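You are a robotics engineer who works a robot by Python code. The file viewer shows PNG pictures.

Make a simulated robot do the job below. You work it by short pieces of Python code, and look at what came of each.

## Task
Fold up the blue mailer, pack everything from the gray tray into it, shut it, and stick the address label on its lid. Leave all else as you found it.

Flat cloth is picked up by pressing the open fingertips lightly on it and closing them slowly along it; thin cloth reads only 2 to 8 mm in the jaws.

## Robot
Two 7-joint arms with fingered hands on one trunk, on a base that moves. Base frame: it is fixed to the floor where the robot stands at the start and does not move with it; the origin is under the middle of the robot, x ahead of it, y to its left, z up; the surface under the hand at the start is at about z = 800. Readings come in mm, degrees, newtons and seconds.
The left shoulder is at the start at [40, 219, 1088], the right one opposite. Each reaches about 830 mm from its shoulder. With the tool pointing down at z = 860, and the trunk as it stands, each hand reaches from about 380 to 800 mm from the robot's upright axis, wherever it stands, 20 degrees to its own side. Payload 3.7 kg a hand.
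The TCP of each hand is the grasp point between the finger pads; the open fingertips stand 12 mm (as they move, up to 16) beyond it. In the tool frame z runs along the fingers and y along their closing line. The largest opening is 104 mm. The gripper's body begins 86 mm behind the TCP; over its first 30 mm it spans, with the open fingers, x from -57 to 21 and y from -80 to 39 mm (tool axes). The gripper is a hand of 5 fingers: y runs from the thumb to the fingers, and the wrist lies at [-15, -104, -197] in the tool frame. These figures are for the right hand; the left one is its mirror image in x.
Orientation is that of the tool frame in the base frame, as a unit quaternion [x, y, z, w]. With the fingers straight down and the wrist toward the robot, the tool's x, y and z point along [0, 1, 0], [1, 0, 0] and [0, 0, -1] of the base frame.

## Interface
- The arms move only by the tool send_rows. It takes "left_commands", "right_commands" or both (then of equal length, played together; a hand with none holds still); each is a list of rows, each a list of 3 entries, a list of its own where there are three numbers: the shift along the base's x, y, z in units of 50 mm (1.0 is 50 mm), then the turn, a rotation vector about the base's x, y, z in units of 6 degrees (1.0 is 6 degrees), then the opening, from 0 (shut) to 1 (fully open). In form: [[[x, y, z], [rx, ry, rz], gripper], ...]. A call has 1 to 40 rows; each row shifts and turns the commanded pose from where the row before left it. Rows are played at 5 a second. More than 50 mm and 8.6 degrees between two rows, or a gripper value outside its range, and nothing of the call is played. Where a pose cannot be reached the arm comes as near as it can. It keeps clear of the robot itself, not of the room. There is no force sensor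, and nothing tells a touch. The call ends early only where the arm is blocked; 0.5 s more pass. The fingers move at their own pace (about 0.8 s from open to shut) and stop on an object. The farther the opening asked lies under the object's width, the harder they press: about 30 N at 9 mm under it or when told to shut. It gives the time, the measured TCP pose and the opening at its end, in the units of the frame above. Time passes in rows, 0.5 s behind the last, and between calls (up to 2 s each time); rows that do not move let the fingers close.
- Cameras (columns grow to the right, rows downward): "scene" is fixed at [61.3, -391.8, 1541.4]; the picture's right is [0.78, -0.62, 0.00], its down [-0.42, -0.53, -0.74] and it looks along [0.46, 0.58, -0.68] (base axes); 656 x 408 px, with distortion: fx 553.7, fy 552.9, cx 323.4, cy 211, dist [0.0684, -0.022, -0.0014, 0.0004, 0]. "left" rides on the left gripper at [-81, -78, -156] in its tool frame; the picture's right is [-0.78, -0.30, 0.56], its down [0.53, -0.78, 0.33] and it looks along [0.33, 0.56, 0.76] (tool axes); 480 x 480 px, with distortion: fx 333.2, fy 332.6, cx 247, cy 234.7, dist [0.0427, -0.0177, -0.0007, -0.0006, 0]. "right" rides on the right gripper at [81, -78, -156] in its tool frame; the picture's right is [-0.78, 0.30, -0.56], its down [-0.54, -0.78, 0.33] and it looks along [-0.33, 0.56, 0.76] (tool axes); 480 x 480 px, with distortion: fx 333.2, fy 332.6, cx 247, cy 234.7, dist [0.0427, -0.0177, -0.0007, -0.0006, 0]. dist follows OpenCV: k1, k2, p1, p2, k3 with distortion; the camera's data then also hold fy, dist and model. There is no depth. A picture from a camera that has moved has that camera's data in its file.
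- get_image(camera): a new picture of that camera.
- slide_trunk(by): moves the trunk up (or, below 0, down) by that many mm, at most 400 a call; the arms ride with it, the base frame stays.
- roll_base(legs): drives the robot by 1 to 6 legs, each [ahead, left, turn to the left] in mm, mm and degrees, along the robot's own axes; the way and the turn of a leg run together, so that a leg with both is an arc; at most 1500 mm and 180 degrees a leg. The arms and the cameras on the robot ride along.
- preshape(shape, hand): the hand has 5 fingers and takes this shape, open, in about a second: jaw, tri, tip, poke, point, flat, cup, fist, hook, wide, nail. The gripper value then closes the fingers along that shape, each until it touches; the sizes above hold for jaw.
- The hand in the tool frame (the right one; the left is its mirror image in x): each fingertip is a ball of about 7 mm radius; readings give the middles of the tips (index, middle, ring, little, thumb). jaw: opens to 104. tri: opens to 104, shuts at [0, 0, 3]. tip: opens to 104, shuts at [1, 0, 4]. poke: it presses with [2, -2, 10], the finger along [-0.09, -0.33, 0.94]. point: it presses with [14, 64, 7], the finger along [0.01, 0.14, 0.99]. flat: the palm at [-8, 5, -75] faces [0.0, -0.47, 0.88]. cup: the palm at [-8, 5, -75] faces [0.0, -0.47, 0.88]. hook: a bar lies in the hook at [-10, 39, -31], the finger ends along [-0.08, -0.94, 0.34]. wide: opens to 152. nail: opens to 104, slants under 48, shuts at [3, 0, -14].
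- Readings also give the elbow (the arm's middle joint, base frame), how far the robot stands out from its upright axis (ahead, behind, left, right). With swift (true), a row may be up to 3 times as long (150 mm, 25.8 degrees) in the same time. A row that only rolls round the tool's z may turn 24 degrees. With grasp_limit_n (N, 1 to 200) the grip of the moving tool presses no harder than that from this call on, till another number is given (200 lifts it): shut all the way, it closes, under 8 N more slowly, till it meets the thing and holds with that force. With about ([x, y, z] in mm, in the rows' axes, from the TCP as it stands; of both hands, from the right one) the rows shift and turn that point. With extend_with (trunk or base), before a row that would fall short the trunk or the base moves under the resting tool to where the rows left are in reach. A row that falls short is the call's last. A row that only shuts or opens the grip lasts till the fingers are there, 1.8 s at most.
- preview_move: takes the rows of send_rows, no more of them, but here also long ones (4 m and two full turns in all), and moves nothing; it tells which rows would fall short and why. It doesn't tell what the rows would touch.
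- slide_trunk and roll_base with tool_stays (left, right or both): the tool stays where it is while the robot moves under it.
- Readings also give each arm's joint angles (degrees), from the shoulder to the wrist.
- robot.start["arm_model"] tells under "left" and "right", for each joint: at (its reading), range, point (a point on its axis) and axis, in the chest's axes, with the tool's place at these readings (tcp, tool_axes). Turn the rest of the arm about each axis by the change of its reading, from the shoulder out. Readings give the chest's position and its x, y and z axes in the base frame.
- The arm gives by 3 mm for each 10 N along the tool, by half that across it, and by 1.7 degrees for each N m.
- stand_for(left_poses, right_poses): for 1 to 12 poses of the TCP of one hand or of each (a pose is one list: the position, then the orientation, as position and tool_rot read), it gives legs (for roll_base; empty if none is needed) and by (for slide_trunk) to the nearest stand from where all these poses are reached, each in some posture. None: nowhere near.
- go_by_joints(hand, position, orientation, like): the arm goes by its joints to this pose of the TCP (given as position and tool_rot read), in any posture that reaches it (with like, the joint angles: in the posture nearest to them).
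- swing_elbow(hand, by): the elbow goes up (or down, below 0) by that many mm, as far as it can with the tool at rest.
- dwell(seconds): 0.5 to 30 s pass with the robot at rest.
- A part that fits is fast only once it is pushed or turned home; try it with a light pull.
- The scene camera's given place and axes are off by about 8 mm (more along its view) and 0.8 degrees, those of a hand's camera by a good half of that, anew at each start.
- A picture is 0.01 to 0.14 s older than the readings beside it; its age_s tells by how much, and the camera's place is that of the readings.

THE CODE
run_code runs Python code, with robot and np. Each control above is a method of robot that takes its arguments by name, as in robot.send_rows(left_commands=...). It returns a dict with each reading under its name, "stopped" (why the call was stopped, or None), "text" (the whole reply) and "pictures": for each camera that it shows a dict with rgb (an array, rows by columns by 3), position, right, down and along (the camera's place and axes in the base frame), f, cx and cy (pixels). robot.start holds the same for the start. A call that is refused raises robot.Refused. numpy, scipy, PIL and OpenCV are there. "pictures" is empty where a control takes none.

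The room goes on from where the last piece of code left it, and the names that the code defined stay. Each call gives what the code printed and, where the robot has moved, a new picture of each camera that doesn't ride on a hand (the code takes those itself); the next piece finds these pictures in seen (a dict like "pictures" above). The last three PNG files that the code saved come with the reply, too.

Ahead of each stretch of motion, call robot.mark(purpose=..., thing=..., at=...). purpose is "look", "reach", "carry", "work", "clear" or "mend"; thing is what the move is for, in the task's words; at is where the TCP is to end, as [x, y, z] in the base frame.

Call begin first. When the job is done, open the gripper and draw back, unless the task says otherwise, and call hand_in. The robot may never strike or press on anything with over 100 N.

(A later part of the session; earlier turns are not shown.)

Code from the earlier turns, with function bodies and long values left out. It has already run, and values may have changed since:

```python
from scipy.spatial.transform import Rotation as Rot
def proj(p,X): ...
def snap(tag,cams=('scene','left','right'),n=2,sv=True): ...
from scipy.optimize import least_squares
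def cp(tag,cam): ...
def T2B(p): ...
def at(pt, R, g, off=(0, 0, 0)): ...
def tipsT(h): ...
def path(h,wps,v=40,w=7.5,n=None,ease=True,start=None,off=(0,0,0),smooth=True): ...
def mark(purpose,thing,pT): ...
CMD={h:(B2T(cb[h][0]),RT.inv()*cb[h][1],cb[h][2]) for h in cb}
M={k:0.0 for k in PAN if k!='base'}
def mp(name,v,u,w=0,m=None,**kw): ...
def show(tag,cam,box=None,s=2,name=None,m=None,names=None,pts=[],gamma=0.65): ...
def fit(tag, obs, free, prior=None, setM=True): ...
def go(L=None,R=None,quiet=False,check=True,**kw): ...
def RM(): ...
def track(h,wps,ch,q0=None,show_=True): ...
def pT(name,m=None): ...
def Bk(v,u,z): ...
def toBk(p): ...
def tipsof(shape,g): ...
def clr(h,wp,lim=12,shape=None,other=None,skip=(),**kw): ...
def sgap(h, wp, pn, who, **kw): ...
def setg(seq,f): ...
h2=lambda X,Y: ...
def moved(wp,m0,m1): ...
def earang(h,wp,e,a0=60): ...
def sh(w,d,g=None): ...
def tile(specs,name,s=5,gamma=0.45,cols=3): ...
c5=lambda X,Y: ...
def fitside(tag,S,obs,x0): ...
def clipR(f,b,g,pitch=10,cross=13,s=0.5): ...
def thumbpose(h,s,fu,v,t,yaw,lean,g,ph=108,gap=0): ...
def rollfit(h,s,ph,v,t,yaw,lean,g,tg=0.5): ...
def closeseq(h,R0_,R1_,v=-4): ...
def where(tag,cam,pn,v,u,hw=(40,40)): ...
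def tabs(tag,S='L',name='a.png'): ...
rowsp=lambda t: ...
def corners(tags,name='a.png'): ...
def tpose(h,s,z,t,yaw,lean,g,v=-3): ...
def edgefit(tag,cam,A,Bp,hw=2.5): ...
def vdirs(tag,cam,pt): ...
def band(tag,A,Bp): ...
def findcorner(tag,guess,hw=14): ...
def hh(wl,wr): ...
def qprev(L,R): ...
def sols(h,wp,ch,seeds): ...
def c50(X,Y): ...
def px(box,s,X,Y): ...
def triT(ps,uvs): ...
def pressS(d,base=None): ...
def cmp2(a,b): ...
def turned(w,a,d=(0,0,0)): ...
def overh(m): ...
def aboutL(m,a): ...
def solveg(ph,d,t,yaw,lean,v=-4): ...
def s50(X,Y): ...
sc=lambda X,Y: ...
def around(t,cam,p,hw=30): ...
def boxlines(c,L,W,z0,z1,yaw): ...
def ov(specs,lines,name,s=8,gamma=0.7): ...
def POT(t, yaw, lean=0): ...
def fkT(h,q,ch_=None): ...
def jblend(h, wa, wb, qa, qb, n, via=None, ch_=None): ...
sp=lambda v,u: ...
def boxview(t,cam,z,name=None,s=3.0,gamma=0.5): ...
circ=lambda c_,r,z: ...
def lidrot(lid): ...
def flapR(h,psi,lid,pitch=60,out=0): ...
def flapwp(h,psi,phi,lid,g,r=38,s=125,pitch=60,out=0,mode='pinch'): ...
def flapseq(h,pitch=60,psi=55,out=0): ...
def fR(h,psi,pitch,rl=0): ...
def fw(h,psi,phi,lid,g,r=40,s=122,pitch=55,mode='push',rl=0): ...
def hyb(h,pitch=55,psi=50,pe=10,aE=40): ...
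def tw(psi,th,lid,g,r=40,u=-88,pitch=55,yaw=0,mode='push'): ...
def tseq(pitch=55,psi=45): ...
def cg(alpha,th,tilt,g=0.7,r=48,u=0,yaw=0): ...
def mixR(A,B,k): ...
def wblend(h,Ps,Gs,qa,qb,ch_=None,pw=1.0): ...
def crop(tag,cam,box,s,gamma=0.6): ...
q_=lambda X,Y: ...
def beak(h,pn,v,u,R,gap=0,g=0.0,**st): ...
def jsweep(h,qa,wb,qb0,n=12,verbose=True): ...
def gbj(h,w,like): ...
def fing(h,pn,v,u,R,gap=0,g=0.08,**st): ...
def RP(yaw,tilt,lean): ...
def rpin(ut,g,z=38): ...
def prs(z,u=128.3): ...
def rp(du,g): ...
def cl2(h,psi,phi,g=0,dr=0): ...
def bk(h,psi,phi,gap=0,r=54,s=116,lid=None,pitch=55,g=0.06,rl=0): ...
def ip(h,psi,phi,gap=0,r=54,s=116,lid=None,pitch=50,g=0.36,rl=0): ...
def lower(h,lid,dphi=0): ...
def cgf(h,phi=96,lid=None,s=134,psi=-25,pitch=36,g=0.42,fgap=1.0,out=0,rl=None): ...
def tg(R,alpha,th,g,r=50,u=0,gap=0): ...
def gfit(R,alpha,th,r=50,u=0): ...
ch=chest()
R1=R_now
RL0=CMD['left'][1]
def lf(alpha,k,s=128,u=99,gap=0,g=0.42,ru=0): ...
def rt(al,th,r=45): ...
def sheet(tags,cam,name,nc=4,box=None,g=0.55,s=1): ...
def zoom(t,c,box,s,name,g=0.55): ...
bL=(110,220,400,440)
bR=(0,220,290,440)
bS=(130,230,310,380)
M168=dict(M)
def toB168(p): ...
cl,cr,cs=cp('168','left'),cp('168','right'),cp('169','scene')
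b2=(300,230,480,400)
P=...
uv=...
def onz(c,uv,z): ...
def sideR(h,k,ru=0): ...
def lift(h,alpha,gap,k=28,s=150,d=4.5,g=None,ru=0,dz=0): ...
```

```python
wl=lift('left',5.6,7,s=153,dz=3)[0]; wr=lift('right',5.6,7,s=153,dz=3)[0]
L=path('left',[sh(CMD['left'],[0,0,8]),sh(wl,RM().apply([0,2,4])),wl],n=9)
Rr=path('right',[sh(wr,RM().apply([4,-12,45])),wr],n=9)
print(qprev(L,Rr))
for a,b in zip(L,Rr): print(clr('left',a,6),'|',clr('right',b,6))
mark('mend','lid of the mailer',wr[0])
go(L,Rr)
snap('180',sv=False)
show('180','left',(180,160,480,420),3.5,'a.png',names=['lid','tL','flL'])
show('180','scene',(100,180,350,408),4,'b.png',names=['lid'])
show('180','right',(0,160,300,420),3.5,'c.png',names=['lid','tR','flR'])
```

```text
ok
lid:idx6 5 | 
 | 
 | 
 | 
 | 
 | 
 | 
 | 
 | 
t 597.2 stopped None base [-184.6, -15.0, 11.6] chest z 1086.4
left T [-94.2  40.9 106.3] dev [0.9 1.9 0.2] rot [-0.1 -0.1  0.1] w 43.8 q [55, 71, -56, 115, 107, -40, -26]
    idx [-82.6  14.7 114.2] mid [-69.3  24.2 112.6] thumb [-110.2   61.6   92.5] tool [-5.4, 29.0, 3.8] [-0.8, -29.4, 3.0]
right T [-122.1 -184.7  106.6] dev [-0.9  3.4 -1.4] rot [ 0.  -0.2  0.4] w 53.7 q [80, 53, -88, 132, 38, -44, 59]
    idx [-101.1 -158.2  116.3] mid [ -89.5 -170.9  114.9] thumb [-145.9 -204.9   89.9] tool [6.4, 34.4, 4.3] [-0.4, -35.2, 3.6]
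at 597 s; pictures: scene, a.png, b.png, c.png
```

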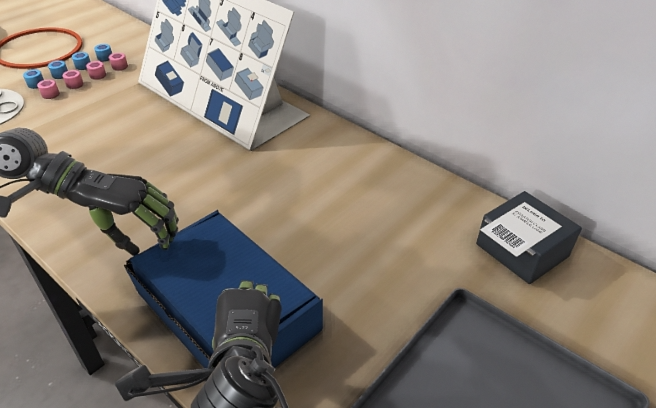

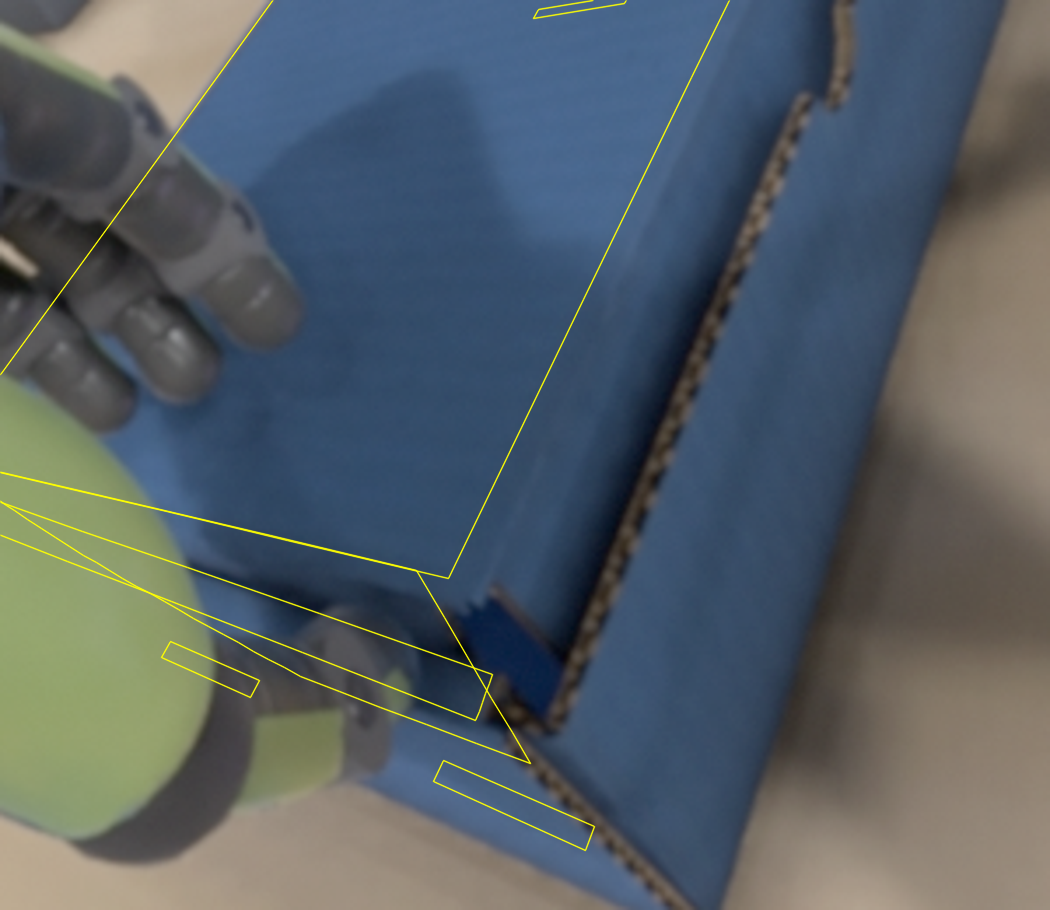

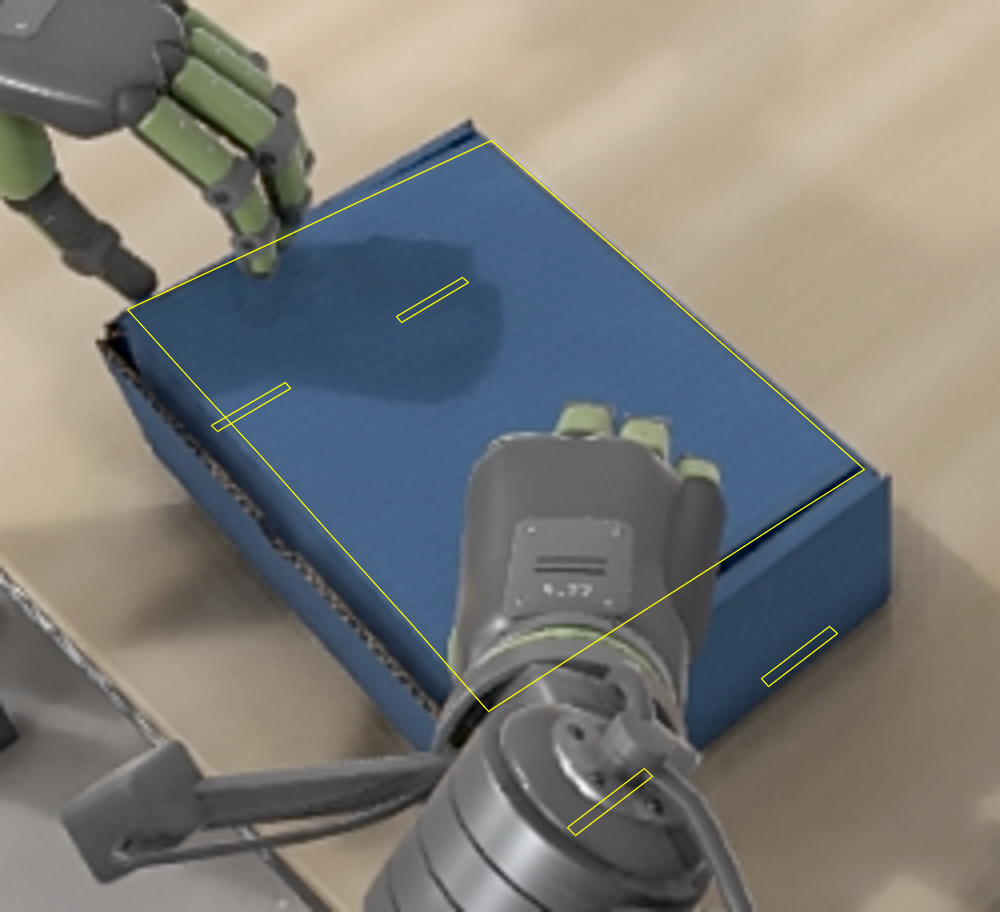

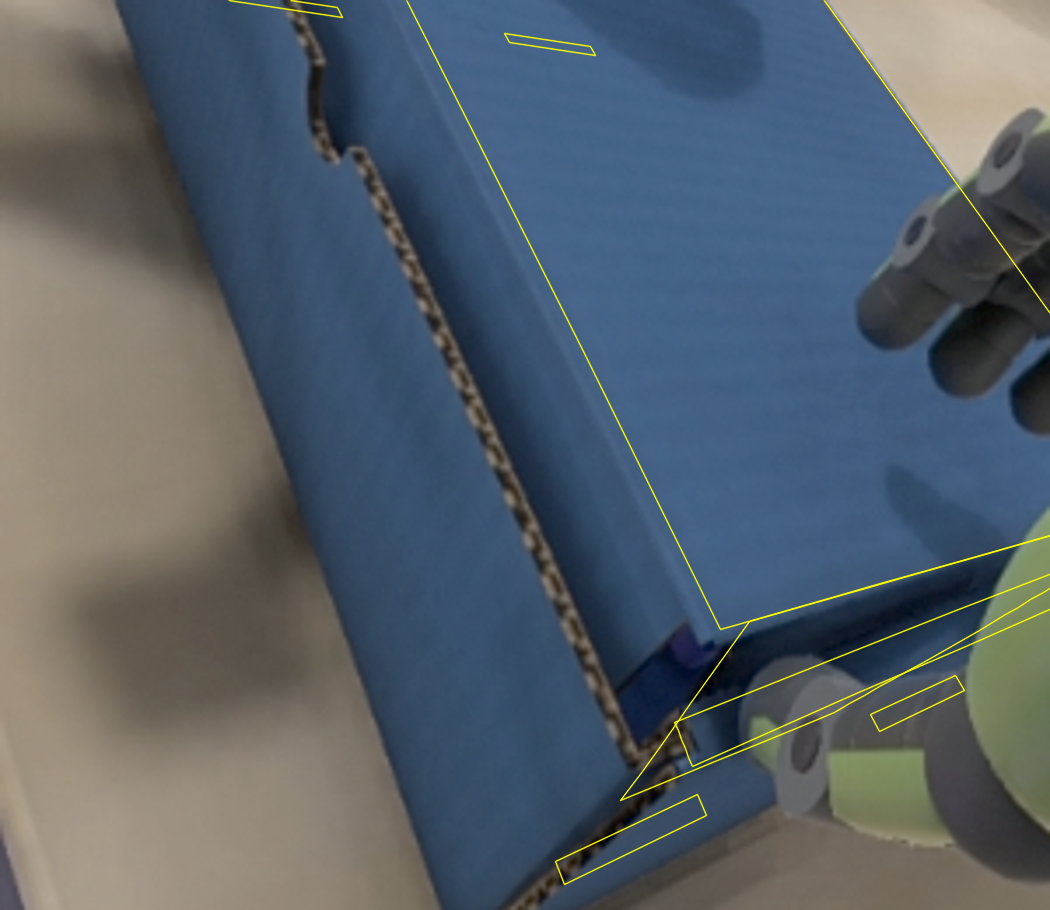

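```python
tl_=toBk(tipsT('left')[4]); tr_=toBk(tipsT('right')[4]); print(np.round(tl_,1),np.round(tr_,1))
dl=np.array([0,126.0-tl_[1],88.7-tl_[2]]); dr=np.array([0,-126.0-tr_[1],88.7-tr_[2]])
a=sh(CMD['left'],RM().apply(dl)); b=sh(CMD['right'],RM().apply(dr))
L=path('left',[sh(CMD['left'],RM().apply([0,dl[1]*0.3,dl[2]])),a],n=4,ease=False); Rr=path('right',[sh(CMD['right'],RM().apply([0,dr[1]*0.3,dr[2]])),b],n=4,ease=False)
mark('mend','lid of the mailer',b[0])
go(L,Rr)
print(np.round(toBk(tipsT('left')[4]),1),np.round(toBk(tipsT('right')[4]),1))
snap('181',sv=False,n=1)
zoom('181','left',(200,260,400,420),4,'a.png'); zoom('181','right',(110,260,310,420),4,'b.png')
```

```text
[-67.6 136.5  92.5] [ -68.6 -132.4   89.9]
t 598.4 stopped None base [-184.6, -15.0, 11.6] chest z 1086.7
left T [-95.4  32.5 106.6] dev [1.  3.8 4.3] rot [0.5 0.1 0.2] w 45.5 q [56, 70, -57, 116, 104, -40, -22]
    idx [-83.8   6.2 114.2] mid [-70.6  15.8 112.7] thumb [-110.6   56.4   91.6] tool [-5.4, 29.0, 3.8] [1.8, -31.8, 3.4]
right T [-120.8 -180.4  107.1] dev [-0.4  1.4  0.3] rot [-0.8 -0.1  0.3] w 56.3 q [80, 52, -87, 132, 38, -46, 59]
    idx [ -99.6 -153.8  116.4] mid [ -88.1 -166.6  115.2] thumb [-144.6 -203.3   90.3] tool [6.4, 34.4, 4.3] [-2.4, -36.8, 3.2]
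[-67.3 131.3  91.6] [ -67.5 -130.6   90.3]
at 598 s; pictures: scene, a.png, b.png
```

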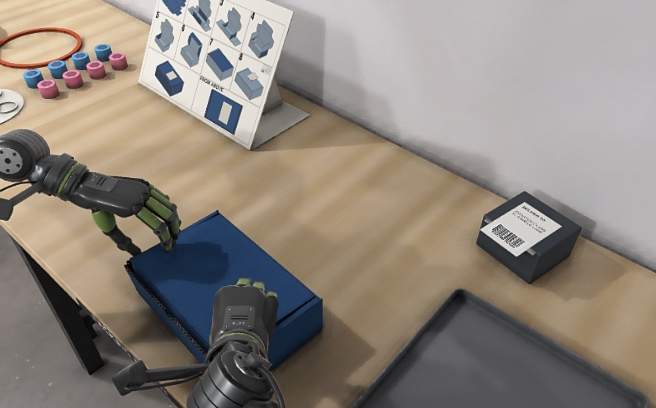

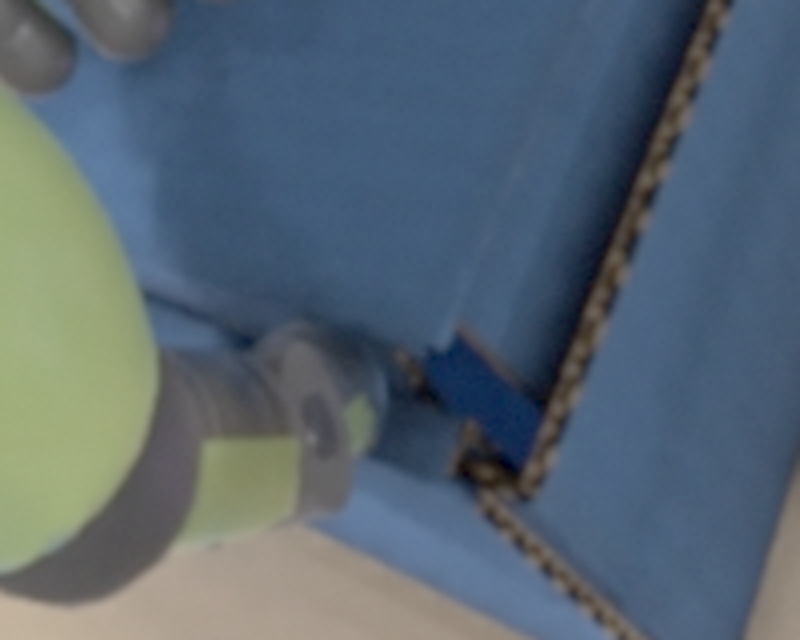

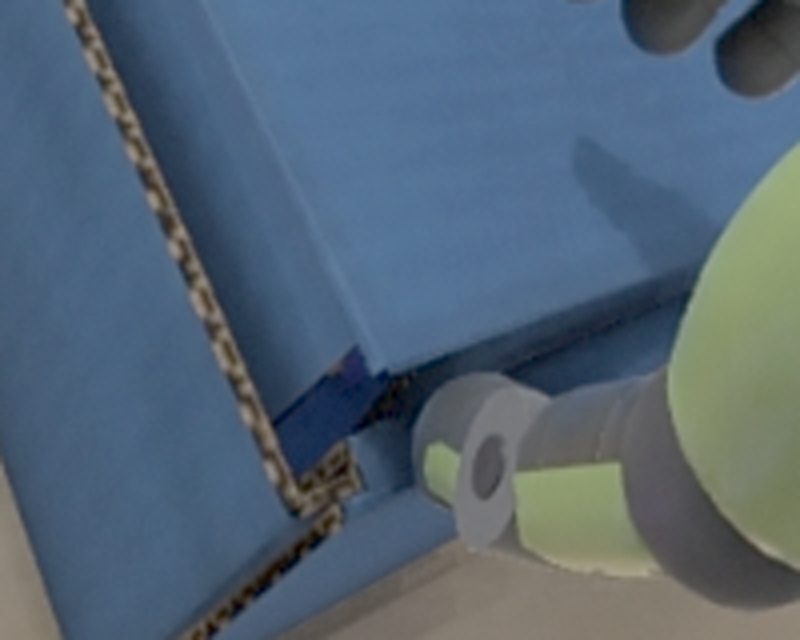

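```python
def arc(w,da,du=0,rot=0.5):
    hp=mp('lid',163.5,0,0); ax=RM().apply([0,1,0]); Rr_=Rot.from_rotvec(np.radians(da)*ax)
    tip=tipsof('jaw',w[2])[4]; p=w[0]+w[1].apply(tip); p2=hp+Rr_.apply(p-hp)+RM().apply([0,du,0])
    return at(p2,Rot.from_rotvec(np.radians(da*rot)*ax)*w[1],w[2],tip)
L0=sh(CMD['left'],RM().apply([0,-1,2.8])); R0_=sh(CMD['right'],RM().apply([0,2,0.5]))
L=path('left',[L0],n=2,ease=False)+path('left',[arc(L0,6)],n=4,start=L0); Rr=path('right',[R0_],n=2,ease=False)+path('right',[arc(R0_,6)],n=4,start=R0_)
print(np.round(toBk(L[-1][0]),1),np.round(toBk(L0[0]),1))
go(L,Rr)
print(np.round(toBk(tipsT('left')[4]),1),np.round(toBk(tipsT('right')[4]),1))
snap('182',sv=False,n=1)
zoom('182','left',(160,200,440,440),3,'a.png'); zoom('182','right',(60,200,340,440),3,'b.png')
```

```text
[-46.9 104.6 120. ] [-49.7 104.6 105.1]
t 600.1 stopped None base [-184.6, -15.0, 11.6] chest z 1086.5
left T [-93.7  30.1 119.4] dev [ 0.   2.8 -0.6] rot [ 0.6  0.  -0.1] w 43.2 q [59, 68, -56, 114, 105, -45, -19]
    idx [-81.8   3.7 126.2] mid [-68.6  13.2 124.1] thumb [-110.8   51.9  106.6] tool [-5.4, 29.0, 3.8] [-0.6, -30.4, 2.9]
right T [-117.3 -179.1  117.5] dev [-0.1  1.1 -4.6] rot [-0.5 -0.1  0.5] w 55.3 q [83, 51, -87, 130, 46, -46, 57]
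    idx [ -95.8 -152.5  126. ] mid [ -84.3 -165.2  124.1] thumb [-143.1 -198.6  102.6] tool [6.4, 34.4, 4.3] [1.0, -35.4, 3.1]
[-66.9 126.8 106.6] [ -66.7 -125.8  102.6]
at 600 s; pictures: scene, a.png, b.png
```

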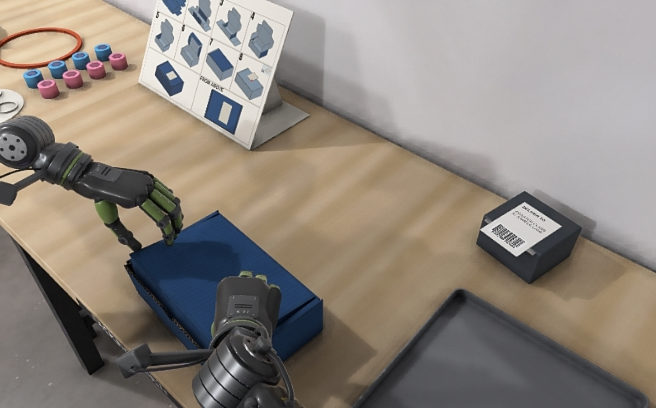

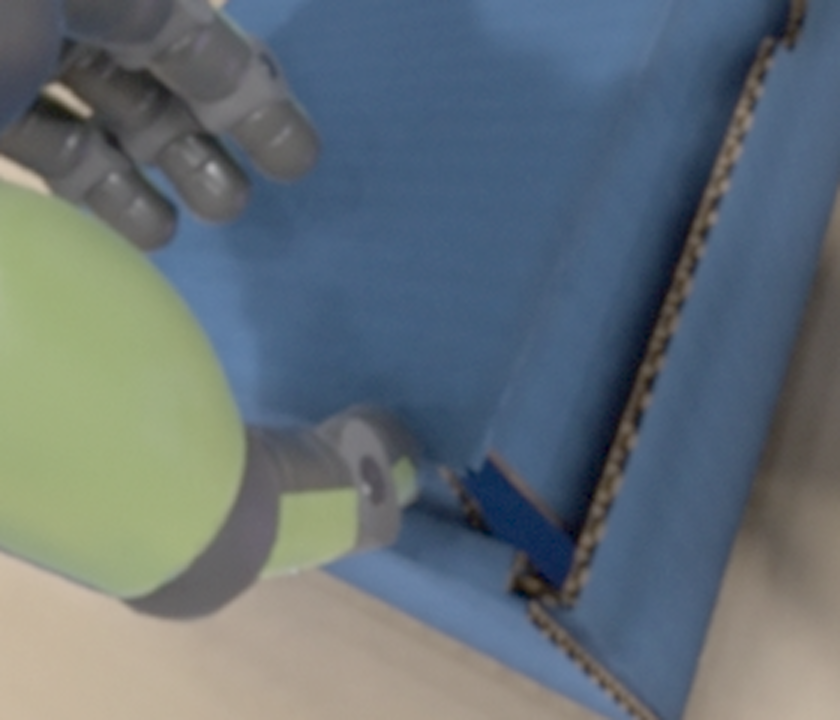

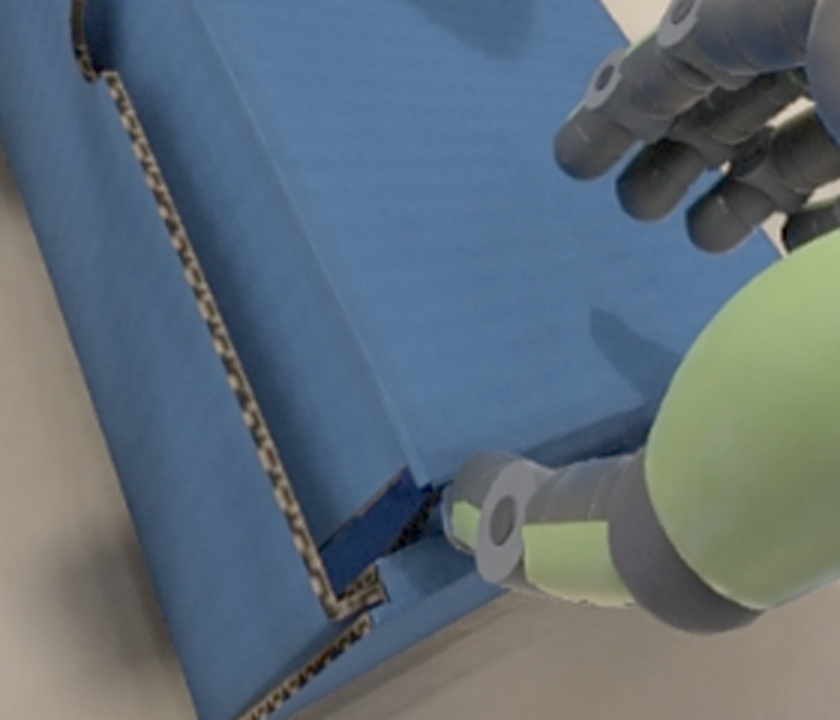

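```python
bl=(160,200,440,440); br=(60,200,340,440)
def tri2(tag_uv): 
    x,r=triT([cp(t,c) for t,c,_ in tag_uv],[u for _,_,u in tag_uv]); return np.round(toBk(x),1),r
def onu(c,uv,u):
    s=least_squares(lambda x:proj(c,T2B(Bk(x[0],u,x[1])))[0]-uv,[-60,90]); return np.round(s.x,1)
print('181 L tuck corner',onu(cp('181','left'),px((200,260,400,420),4,460,330),116),'R',onu(cp('181','right'),px((110,260,310,420),4,358,348),-116))
print('182 L tuck corner',onu(cp('182','left'),px(bl,3,490,455),116),'R',onu(cp('182','right'),px(br,3,408,468),-116))
print('181 wall corner L',onu(cp('181','left'),px((200,260,400,420),4,527,492),129.5),'R',onu(cp('181','right'),px((110,260,310,420),4,297,510),-129.5))
print('182 wall corner L',onu(cp('182','left'),px(bl,3,568,600),129.5),'R',onu(cp('182','right'),px(br,3,335,612),-129.5))
M['lid']=180-M['back']-8
show('182','scene',(100,180,350,408),4,'b.png',names=['lid','sR','front'])
```

```text
181 L tuck corner [-81.2  84.6] R [-83.7  91.8]
182 L tuck corner [-80.1  91.2] R [-79.9  96.2]
181 wall corner L [-94.7  80.5] R [-96.3  85.6]
182 wall corner L [-94.8  79.8] R [-93.6  81.8]
at 600 s; pictures: b.png
```

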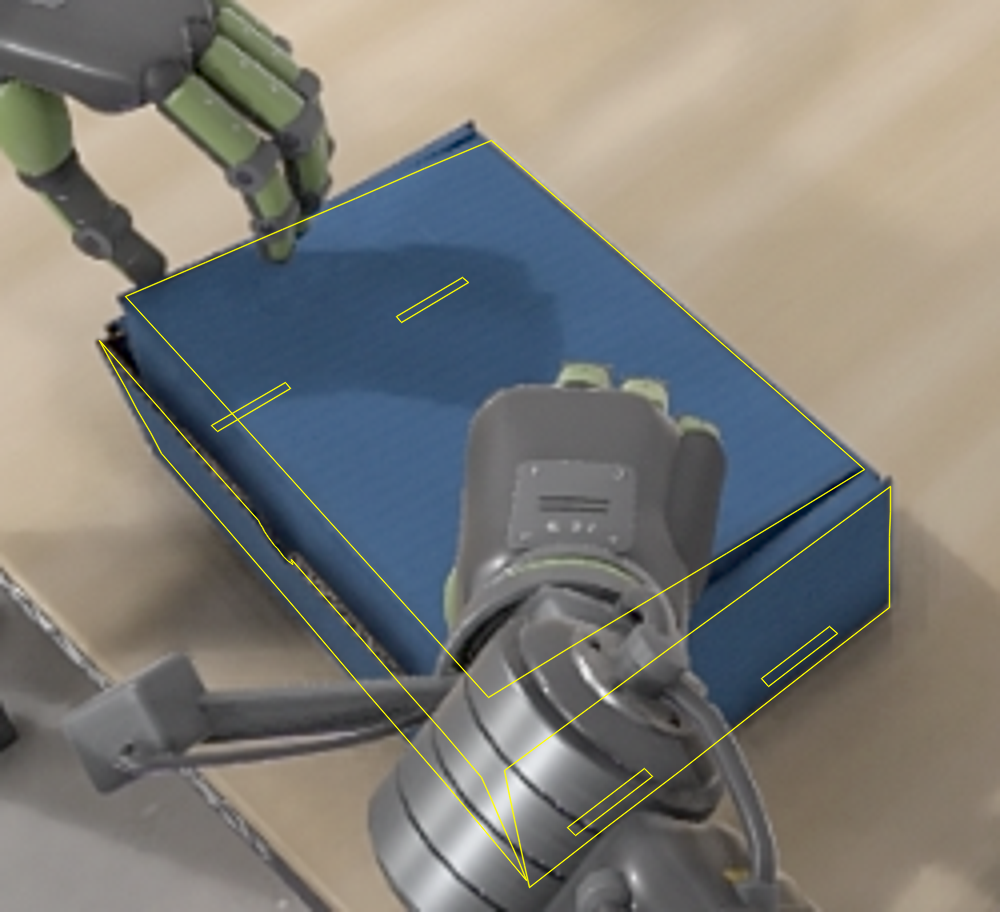

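```python
def thp(h,v,u,z,R=None):
    w=CMD[h]; return at(Bk(v,u,z),R or w[1],w[2],tipsof('jaw',w[2])[4])
La=[thp('left',-67,131,104),thp('left',-67,131,93),thp('left',-67,121,92.7)]
Ra=[thp('right',-67,-136,104),thp('right',-67,-136,94.5),thp('right',-67,-126.5,94.2)]
L=path('left',La[:2],n=3,ease=False)+path('left',La[2:],n=2,ease=False,start=La[1]); Rr=path('right',Ra[:2],n=3,ease=False)+path('right',Ra[2:],n=2,ease=False,start=Ra[1])
go(L,Rr)
print(np.round(toBk(tipsT('left')[4]),1),np.round(toBk(tipsT('right')[4]),1))
L0,R0_=CMD['left'],CMD['right']
L=path('left',[arc(L0,5,rot=0.8),arc(L0,10,rot=0.8)],n=6); Rr=path('right',[arc(R0_,5,rot=0.8),arc(R0_,10,rot=0.8)],n=6)
go(L,Rr)
print(np.round(toBk(tipsT('left')[4]),1),np.round(toBk(tipsT('right')[4]),1))
snap('183',sv=False,n=1)
zoom('183','left',(160,200,480,480),3,'a.png'); zoom('183','right',(20,200,340,480),3,'b.png')
```

```text
t 601.6 stopped None base [-184.6, -15.0, 11.6] chest z 1086.6
left T [-95.7  25.8 105.7] dev [-0.4  1.3  0.4] rot [ 0.5  0.1 -0.1] w 45.2 q [57, 68, -57, 114, 103, -43, -19]
    idx [-83.8  -0.6 112.6] mid [-70.6   8.9 110.4] thumb [-111.1   49.9   92.9] tool [-5.4, 29.0, 3.8] [2.0, -31.2, 2.2]
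right T [-117.1 -178.2  107.9] dev [ 1.2  1.3 -0.7] rot [-0.2 -0.2  0.4] w 56.0 q [81, 51, -87, 130, 43, -45, 58]
    idx [ -95.6 -151.6  116.5] mid [ -84.1 -164.4  114.6] thumb [-142.7 -199.8   93.3] tool [6.4, 34.4, 4.3] [-0.8, -36.5, 2.1]
[-67.  124.8  92.9] [ -66.1 -126.9   93.3]
t 603.2 stopped None base [-184.6, -15.0, 11.6] chest z 1085.0
left T [-89.1  25.  128.1] dev [ 0.   1.3 -0.6] rot [ 0.1  0.3 -0.1] w 43.7 q [65, 64, -58, 109, 107, -54, -13]
    idx [-76.3  -1.5 132.9] mid [-63.6   8.1 129. ] thumb [-107.4   46.5  118.1] tool [-5.4, 29.0, 3.8] [-0.6, -29.8, 3.0]
right T [-114.1 -178.9  130.1] dev [-2.4  1.4 -1.3] rot [-0.3 -0.1  0.1] w 54.6 q [89, 50, -89, 125, 62, -44, 52]
    idx [ -91.4 -152.6  136. ] mid [ -80.4 -165.4  132.3] thumb [-140.7 -197.9  118.9] tool [6.4, 34.4, 4.3] [0.3, -34.4, 2.9]
[-62.9 121.8 118.1] [ -64.3 -124.7  118.9]
at 603 s; pictures: scene, a.png, b.png
```

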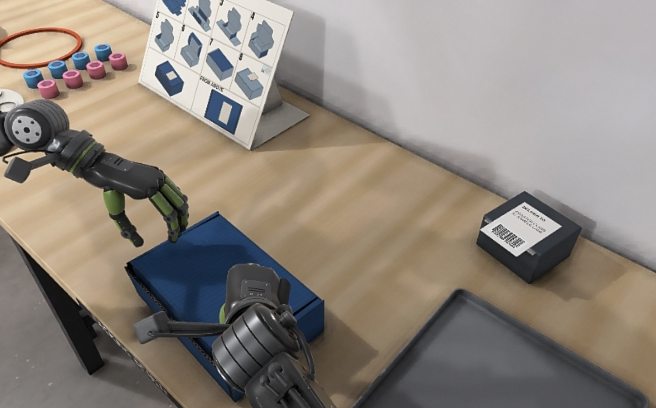

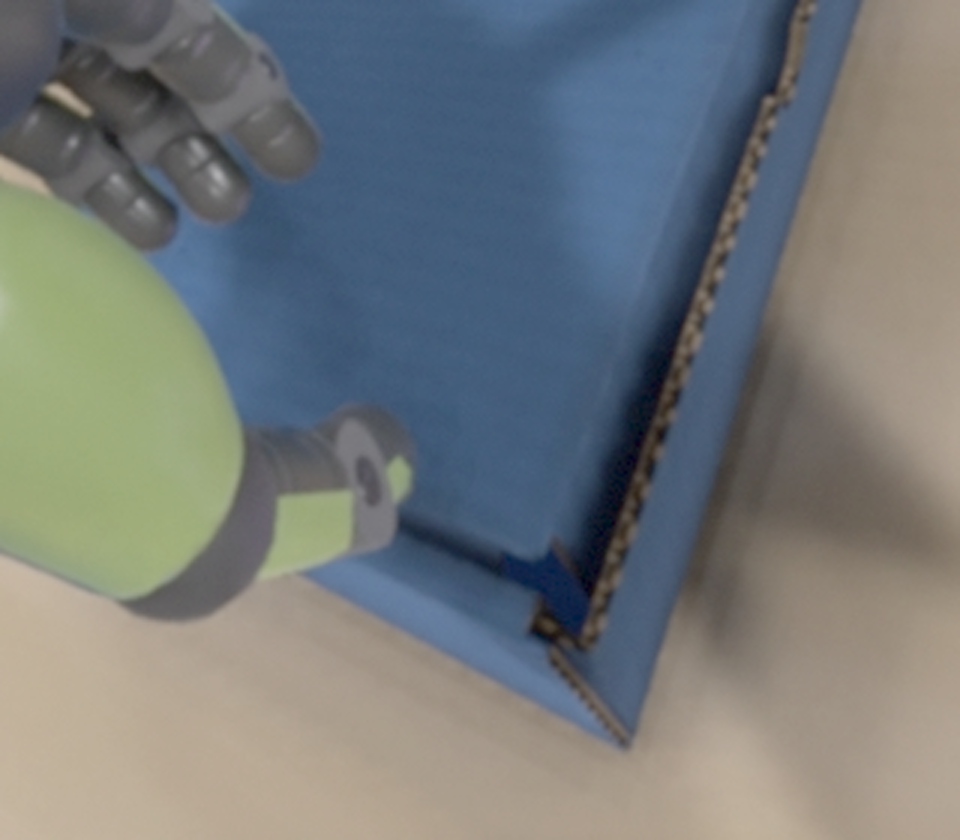

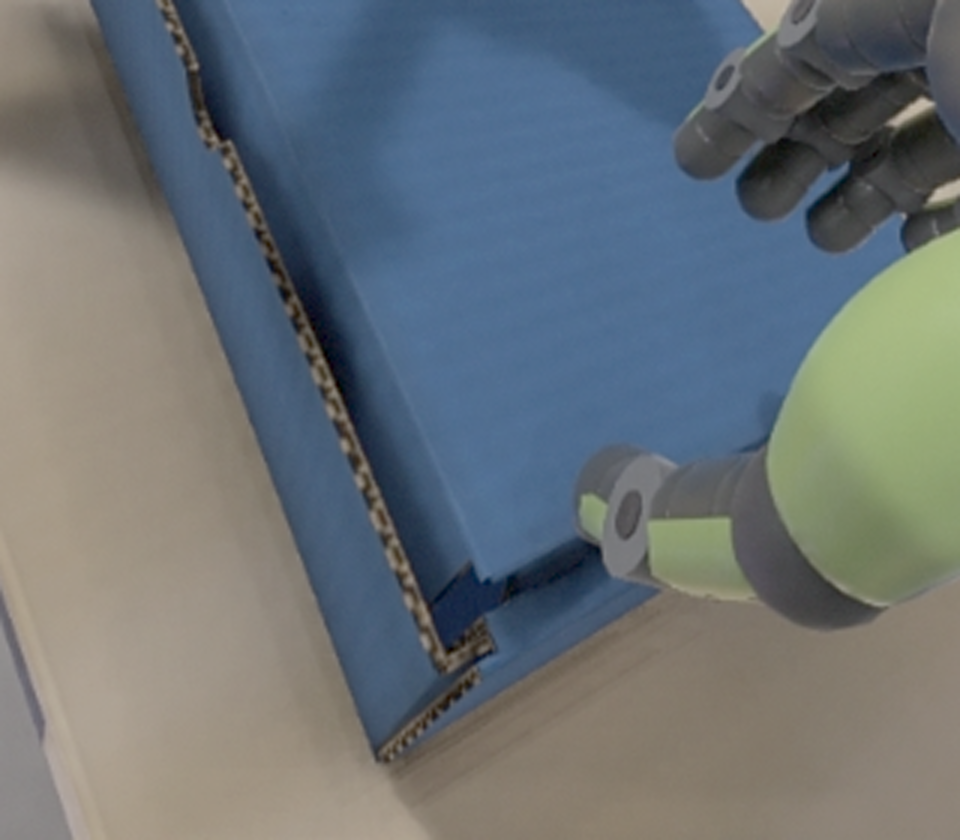

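```python
bl=(160,200,480,480); br=(20,200,340,480)
print('183 L tuck corner',onu(cp('183','left'),px(bl,3,555,540),116),'R',onu(cp('183','right'),px(br,3,468,565),-116))
print('183 wall corner L',onu(cp('183','left'),px(bl,3,588,642),129.5),'R',onu(cp('183','right'),px(br,3,447,667),-129.5))
print('183 floor corner L',onu(cp('183','left'),px(bl,3,627,745),131),'R',onu(cp('183','right'),px(br,3,382,760),-131))
sheet(['177','178','179','180','181','182','183'],'scene','a.png',4,box=(110,200,250,320),s=3.2)
sheet(['177','178','179','180','181','182','183'],'scene','b.png',4,box=(200,270,340,408),s=3.2)
```

```text
183 L tuck corner [-90.1  97.4] R [-68.8  52.8]
183 wall corner L [-103.4  110.7] R [-72.6  30.2]
183 floor corner L [-94.2  30.7] R [ -54.2 -103.1]
at 603 s; pictures: a.png, b.png
```

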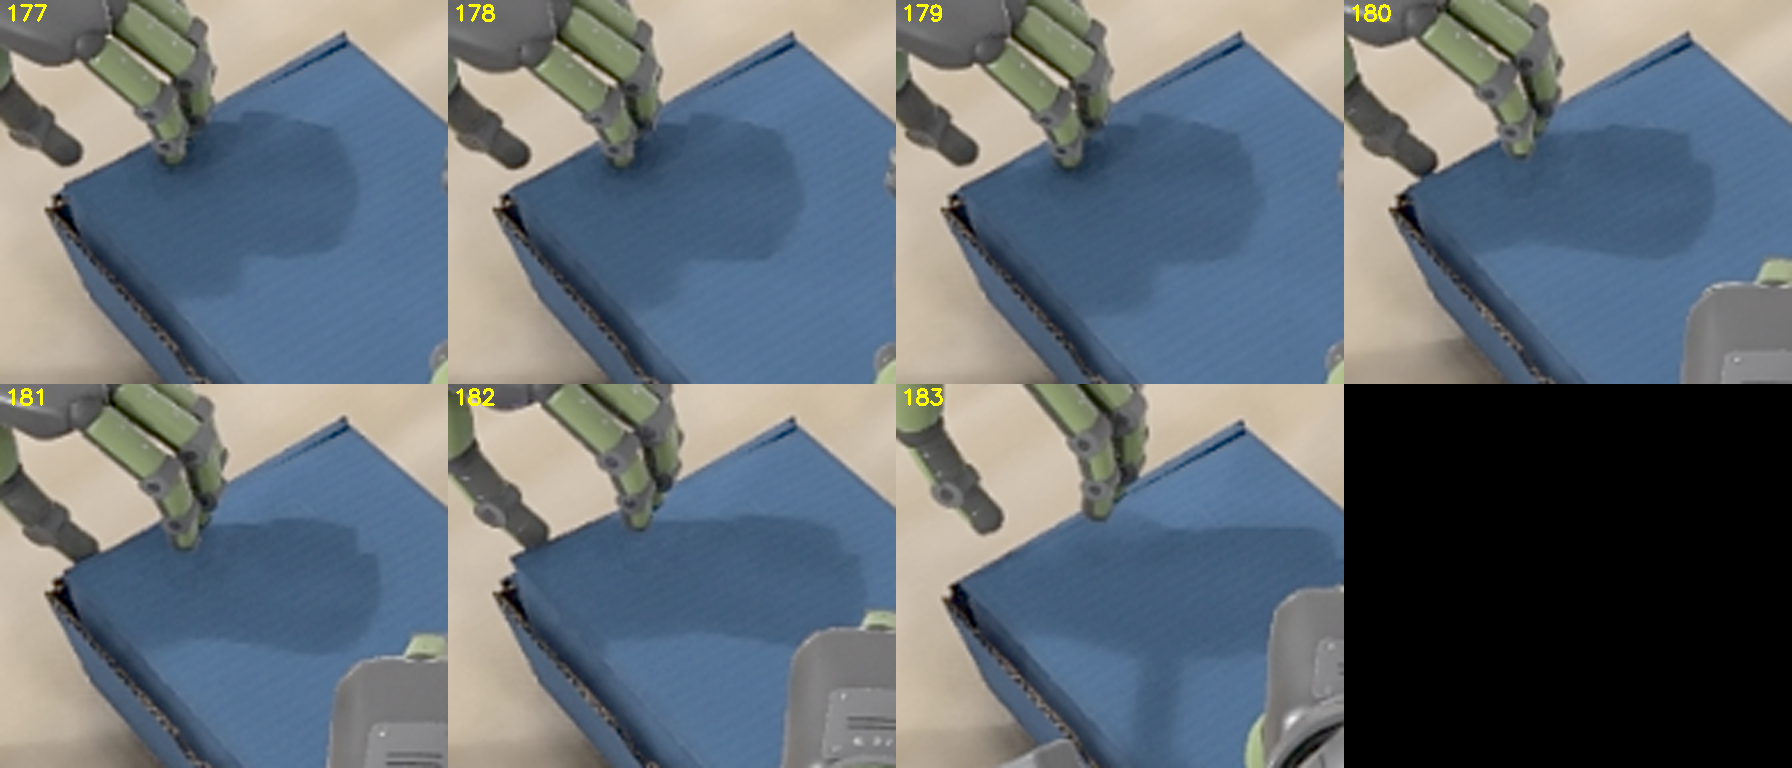

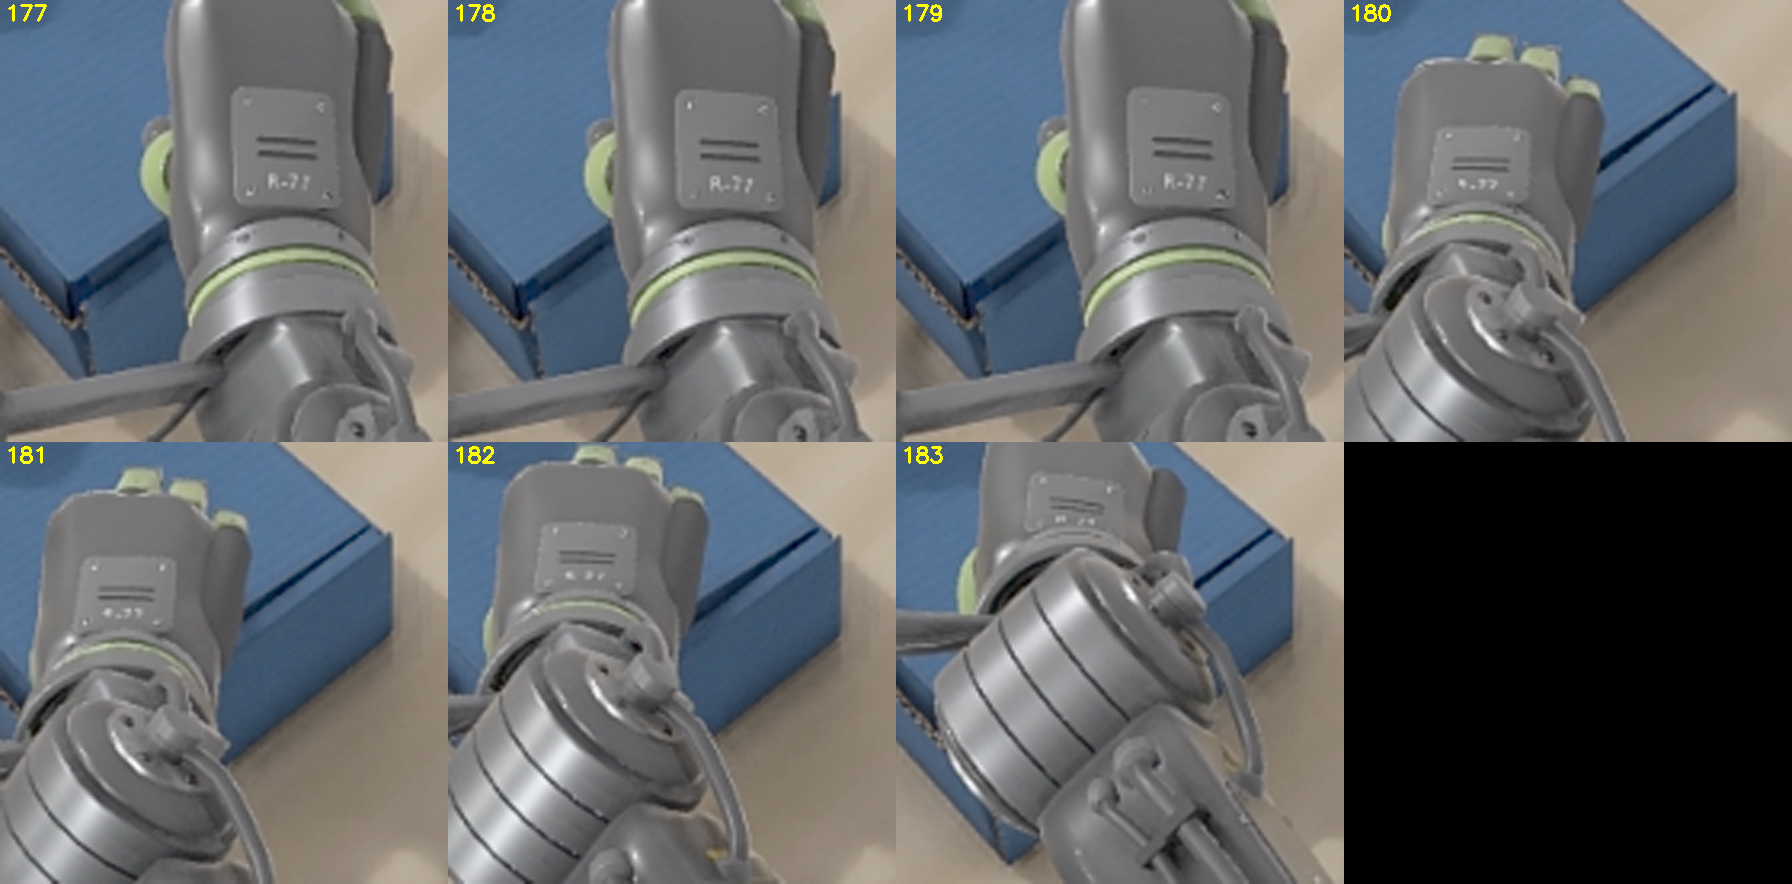

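```python
snap('184',sv=False,n=4)
zoom('184','left',(200,160,480,480),3.2,'a.png',0.5); zoom('184','right',(20,160,300,480),3.2,'b.png',0.5); zoom('184','scene',(110,195,340,408),5,'c.png',0.5)
```

```text
at 603 s; pictures: a.png, b.png, c.png
```

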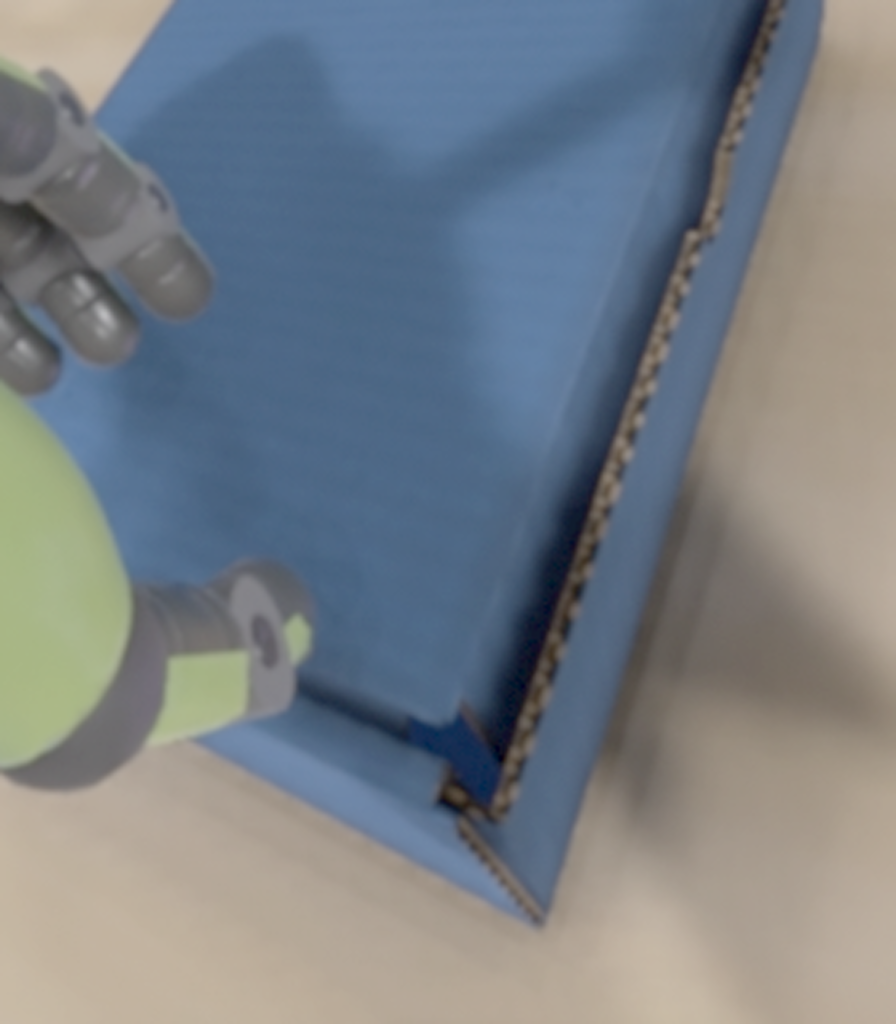

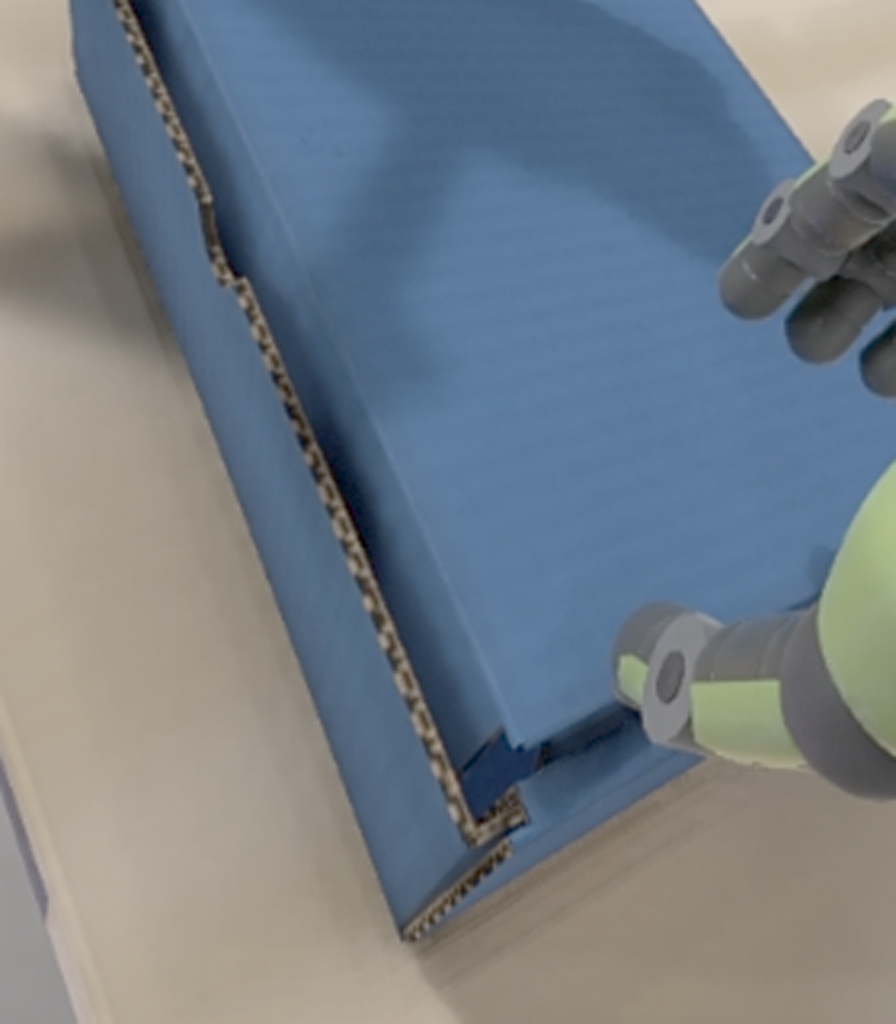

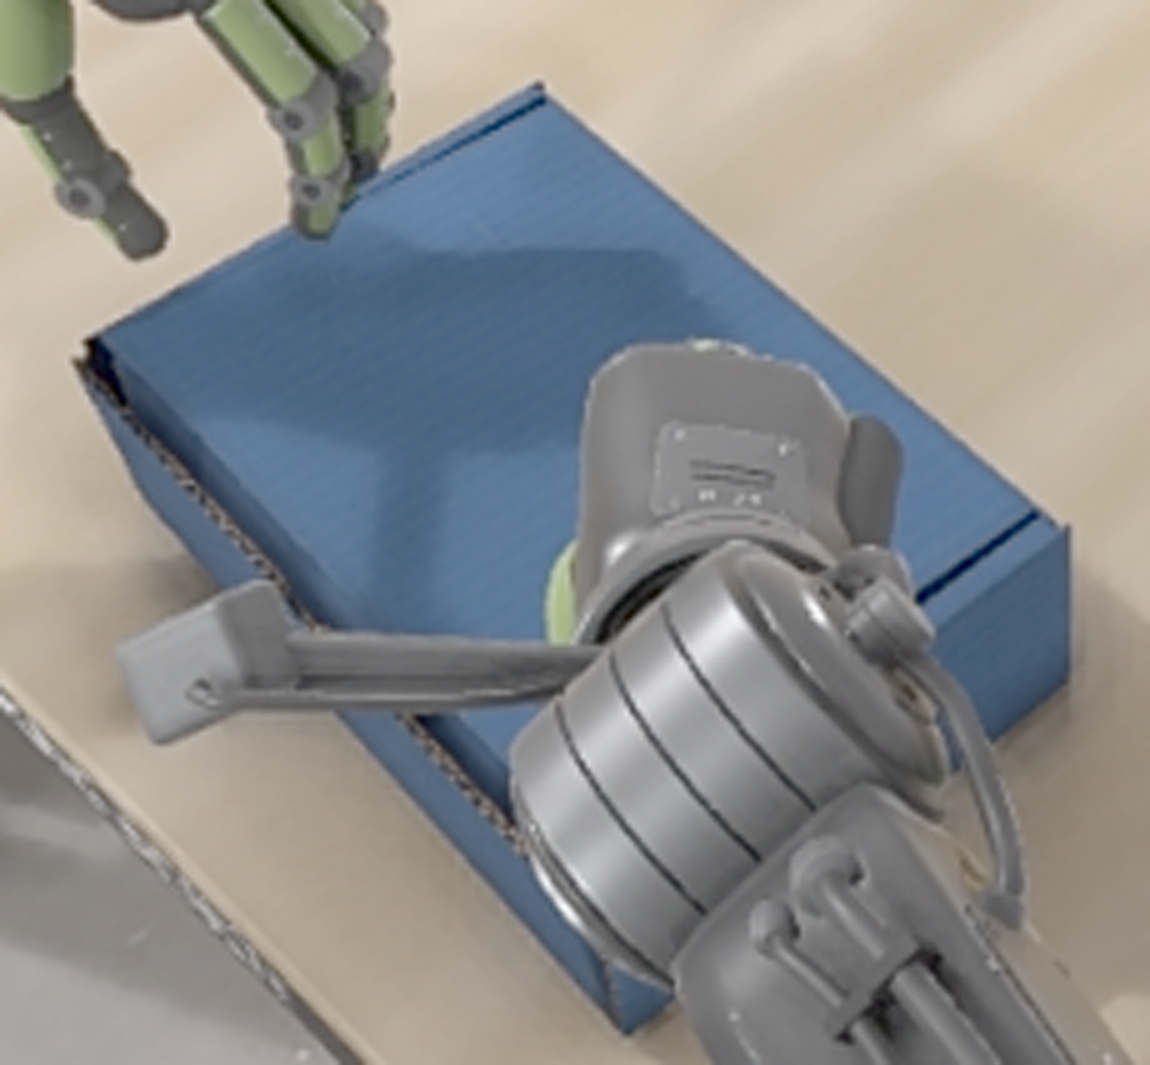

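```python
sheet(['177','178','179','180','182','184'],'scene','a.png',3,box=(118,245,168,295),s=11,g=0.45)
obs=[('left','front',-163.5,129.5,px((200,160),3.2,502,812)),('left','front',-85.5,131,px((200,160),3.2,541,922)),('left','front',-163.5,11.5,px((200,160),3.2,694,235)),
('right','front',-163.5,-129.5,px((20,160),3.2,472,836)),('right','front',-85.5,-131,px((20,160),3.2,406,938)),('right','front',-163.5,-11.5,px((20,160),3.2,240,282)),('right','front',-163.5,11.5,px((20,160),3.2,207,203)),
('scene','front',-163.5,129.5,px((110,195),5,78,358)),('scene','sR',86.5,-132.5,px((110,195),5,1068,682)),('scene','sR',86.5,-210,px((110,195),5,1068,526)),('scene','sL',86.5,210,px((110,195),5,540,83)),('scene','front',-85.5,-131,px((110,195),5,626,1034))]
fit('184',obs,['dv','du','yaw','front'])
fit('184',obs+[('left','tuck',331,116,px((200,160),3.2,461,703)),('right','tuck',331,-116,px((20,160),3.2,503,727)),('scene','tuck',331,116,px((110,195),5,118,368))],['lid'],setM=False)
```

```text
{'dv': -61.8, 'du': -85.0, 'yaw': -6.4, 'front': 85.1} res [1.7 2.2 2.1 1.  2.7 0.7 0.7 0.4 0.2 0.9 1.1 0.1]
{'lid': 88.3} res [1.7 2.2 2.1 1.  2.7 0.7 0.7 0.4 0.2 0.9 1.1 0.1 1.9 1.8 2. ]
at 603 s; pictures: a.png
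```

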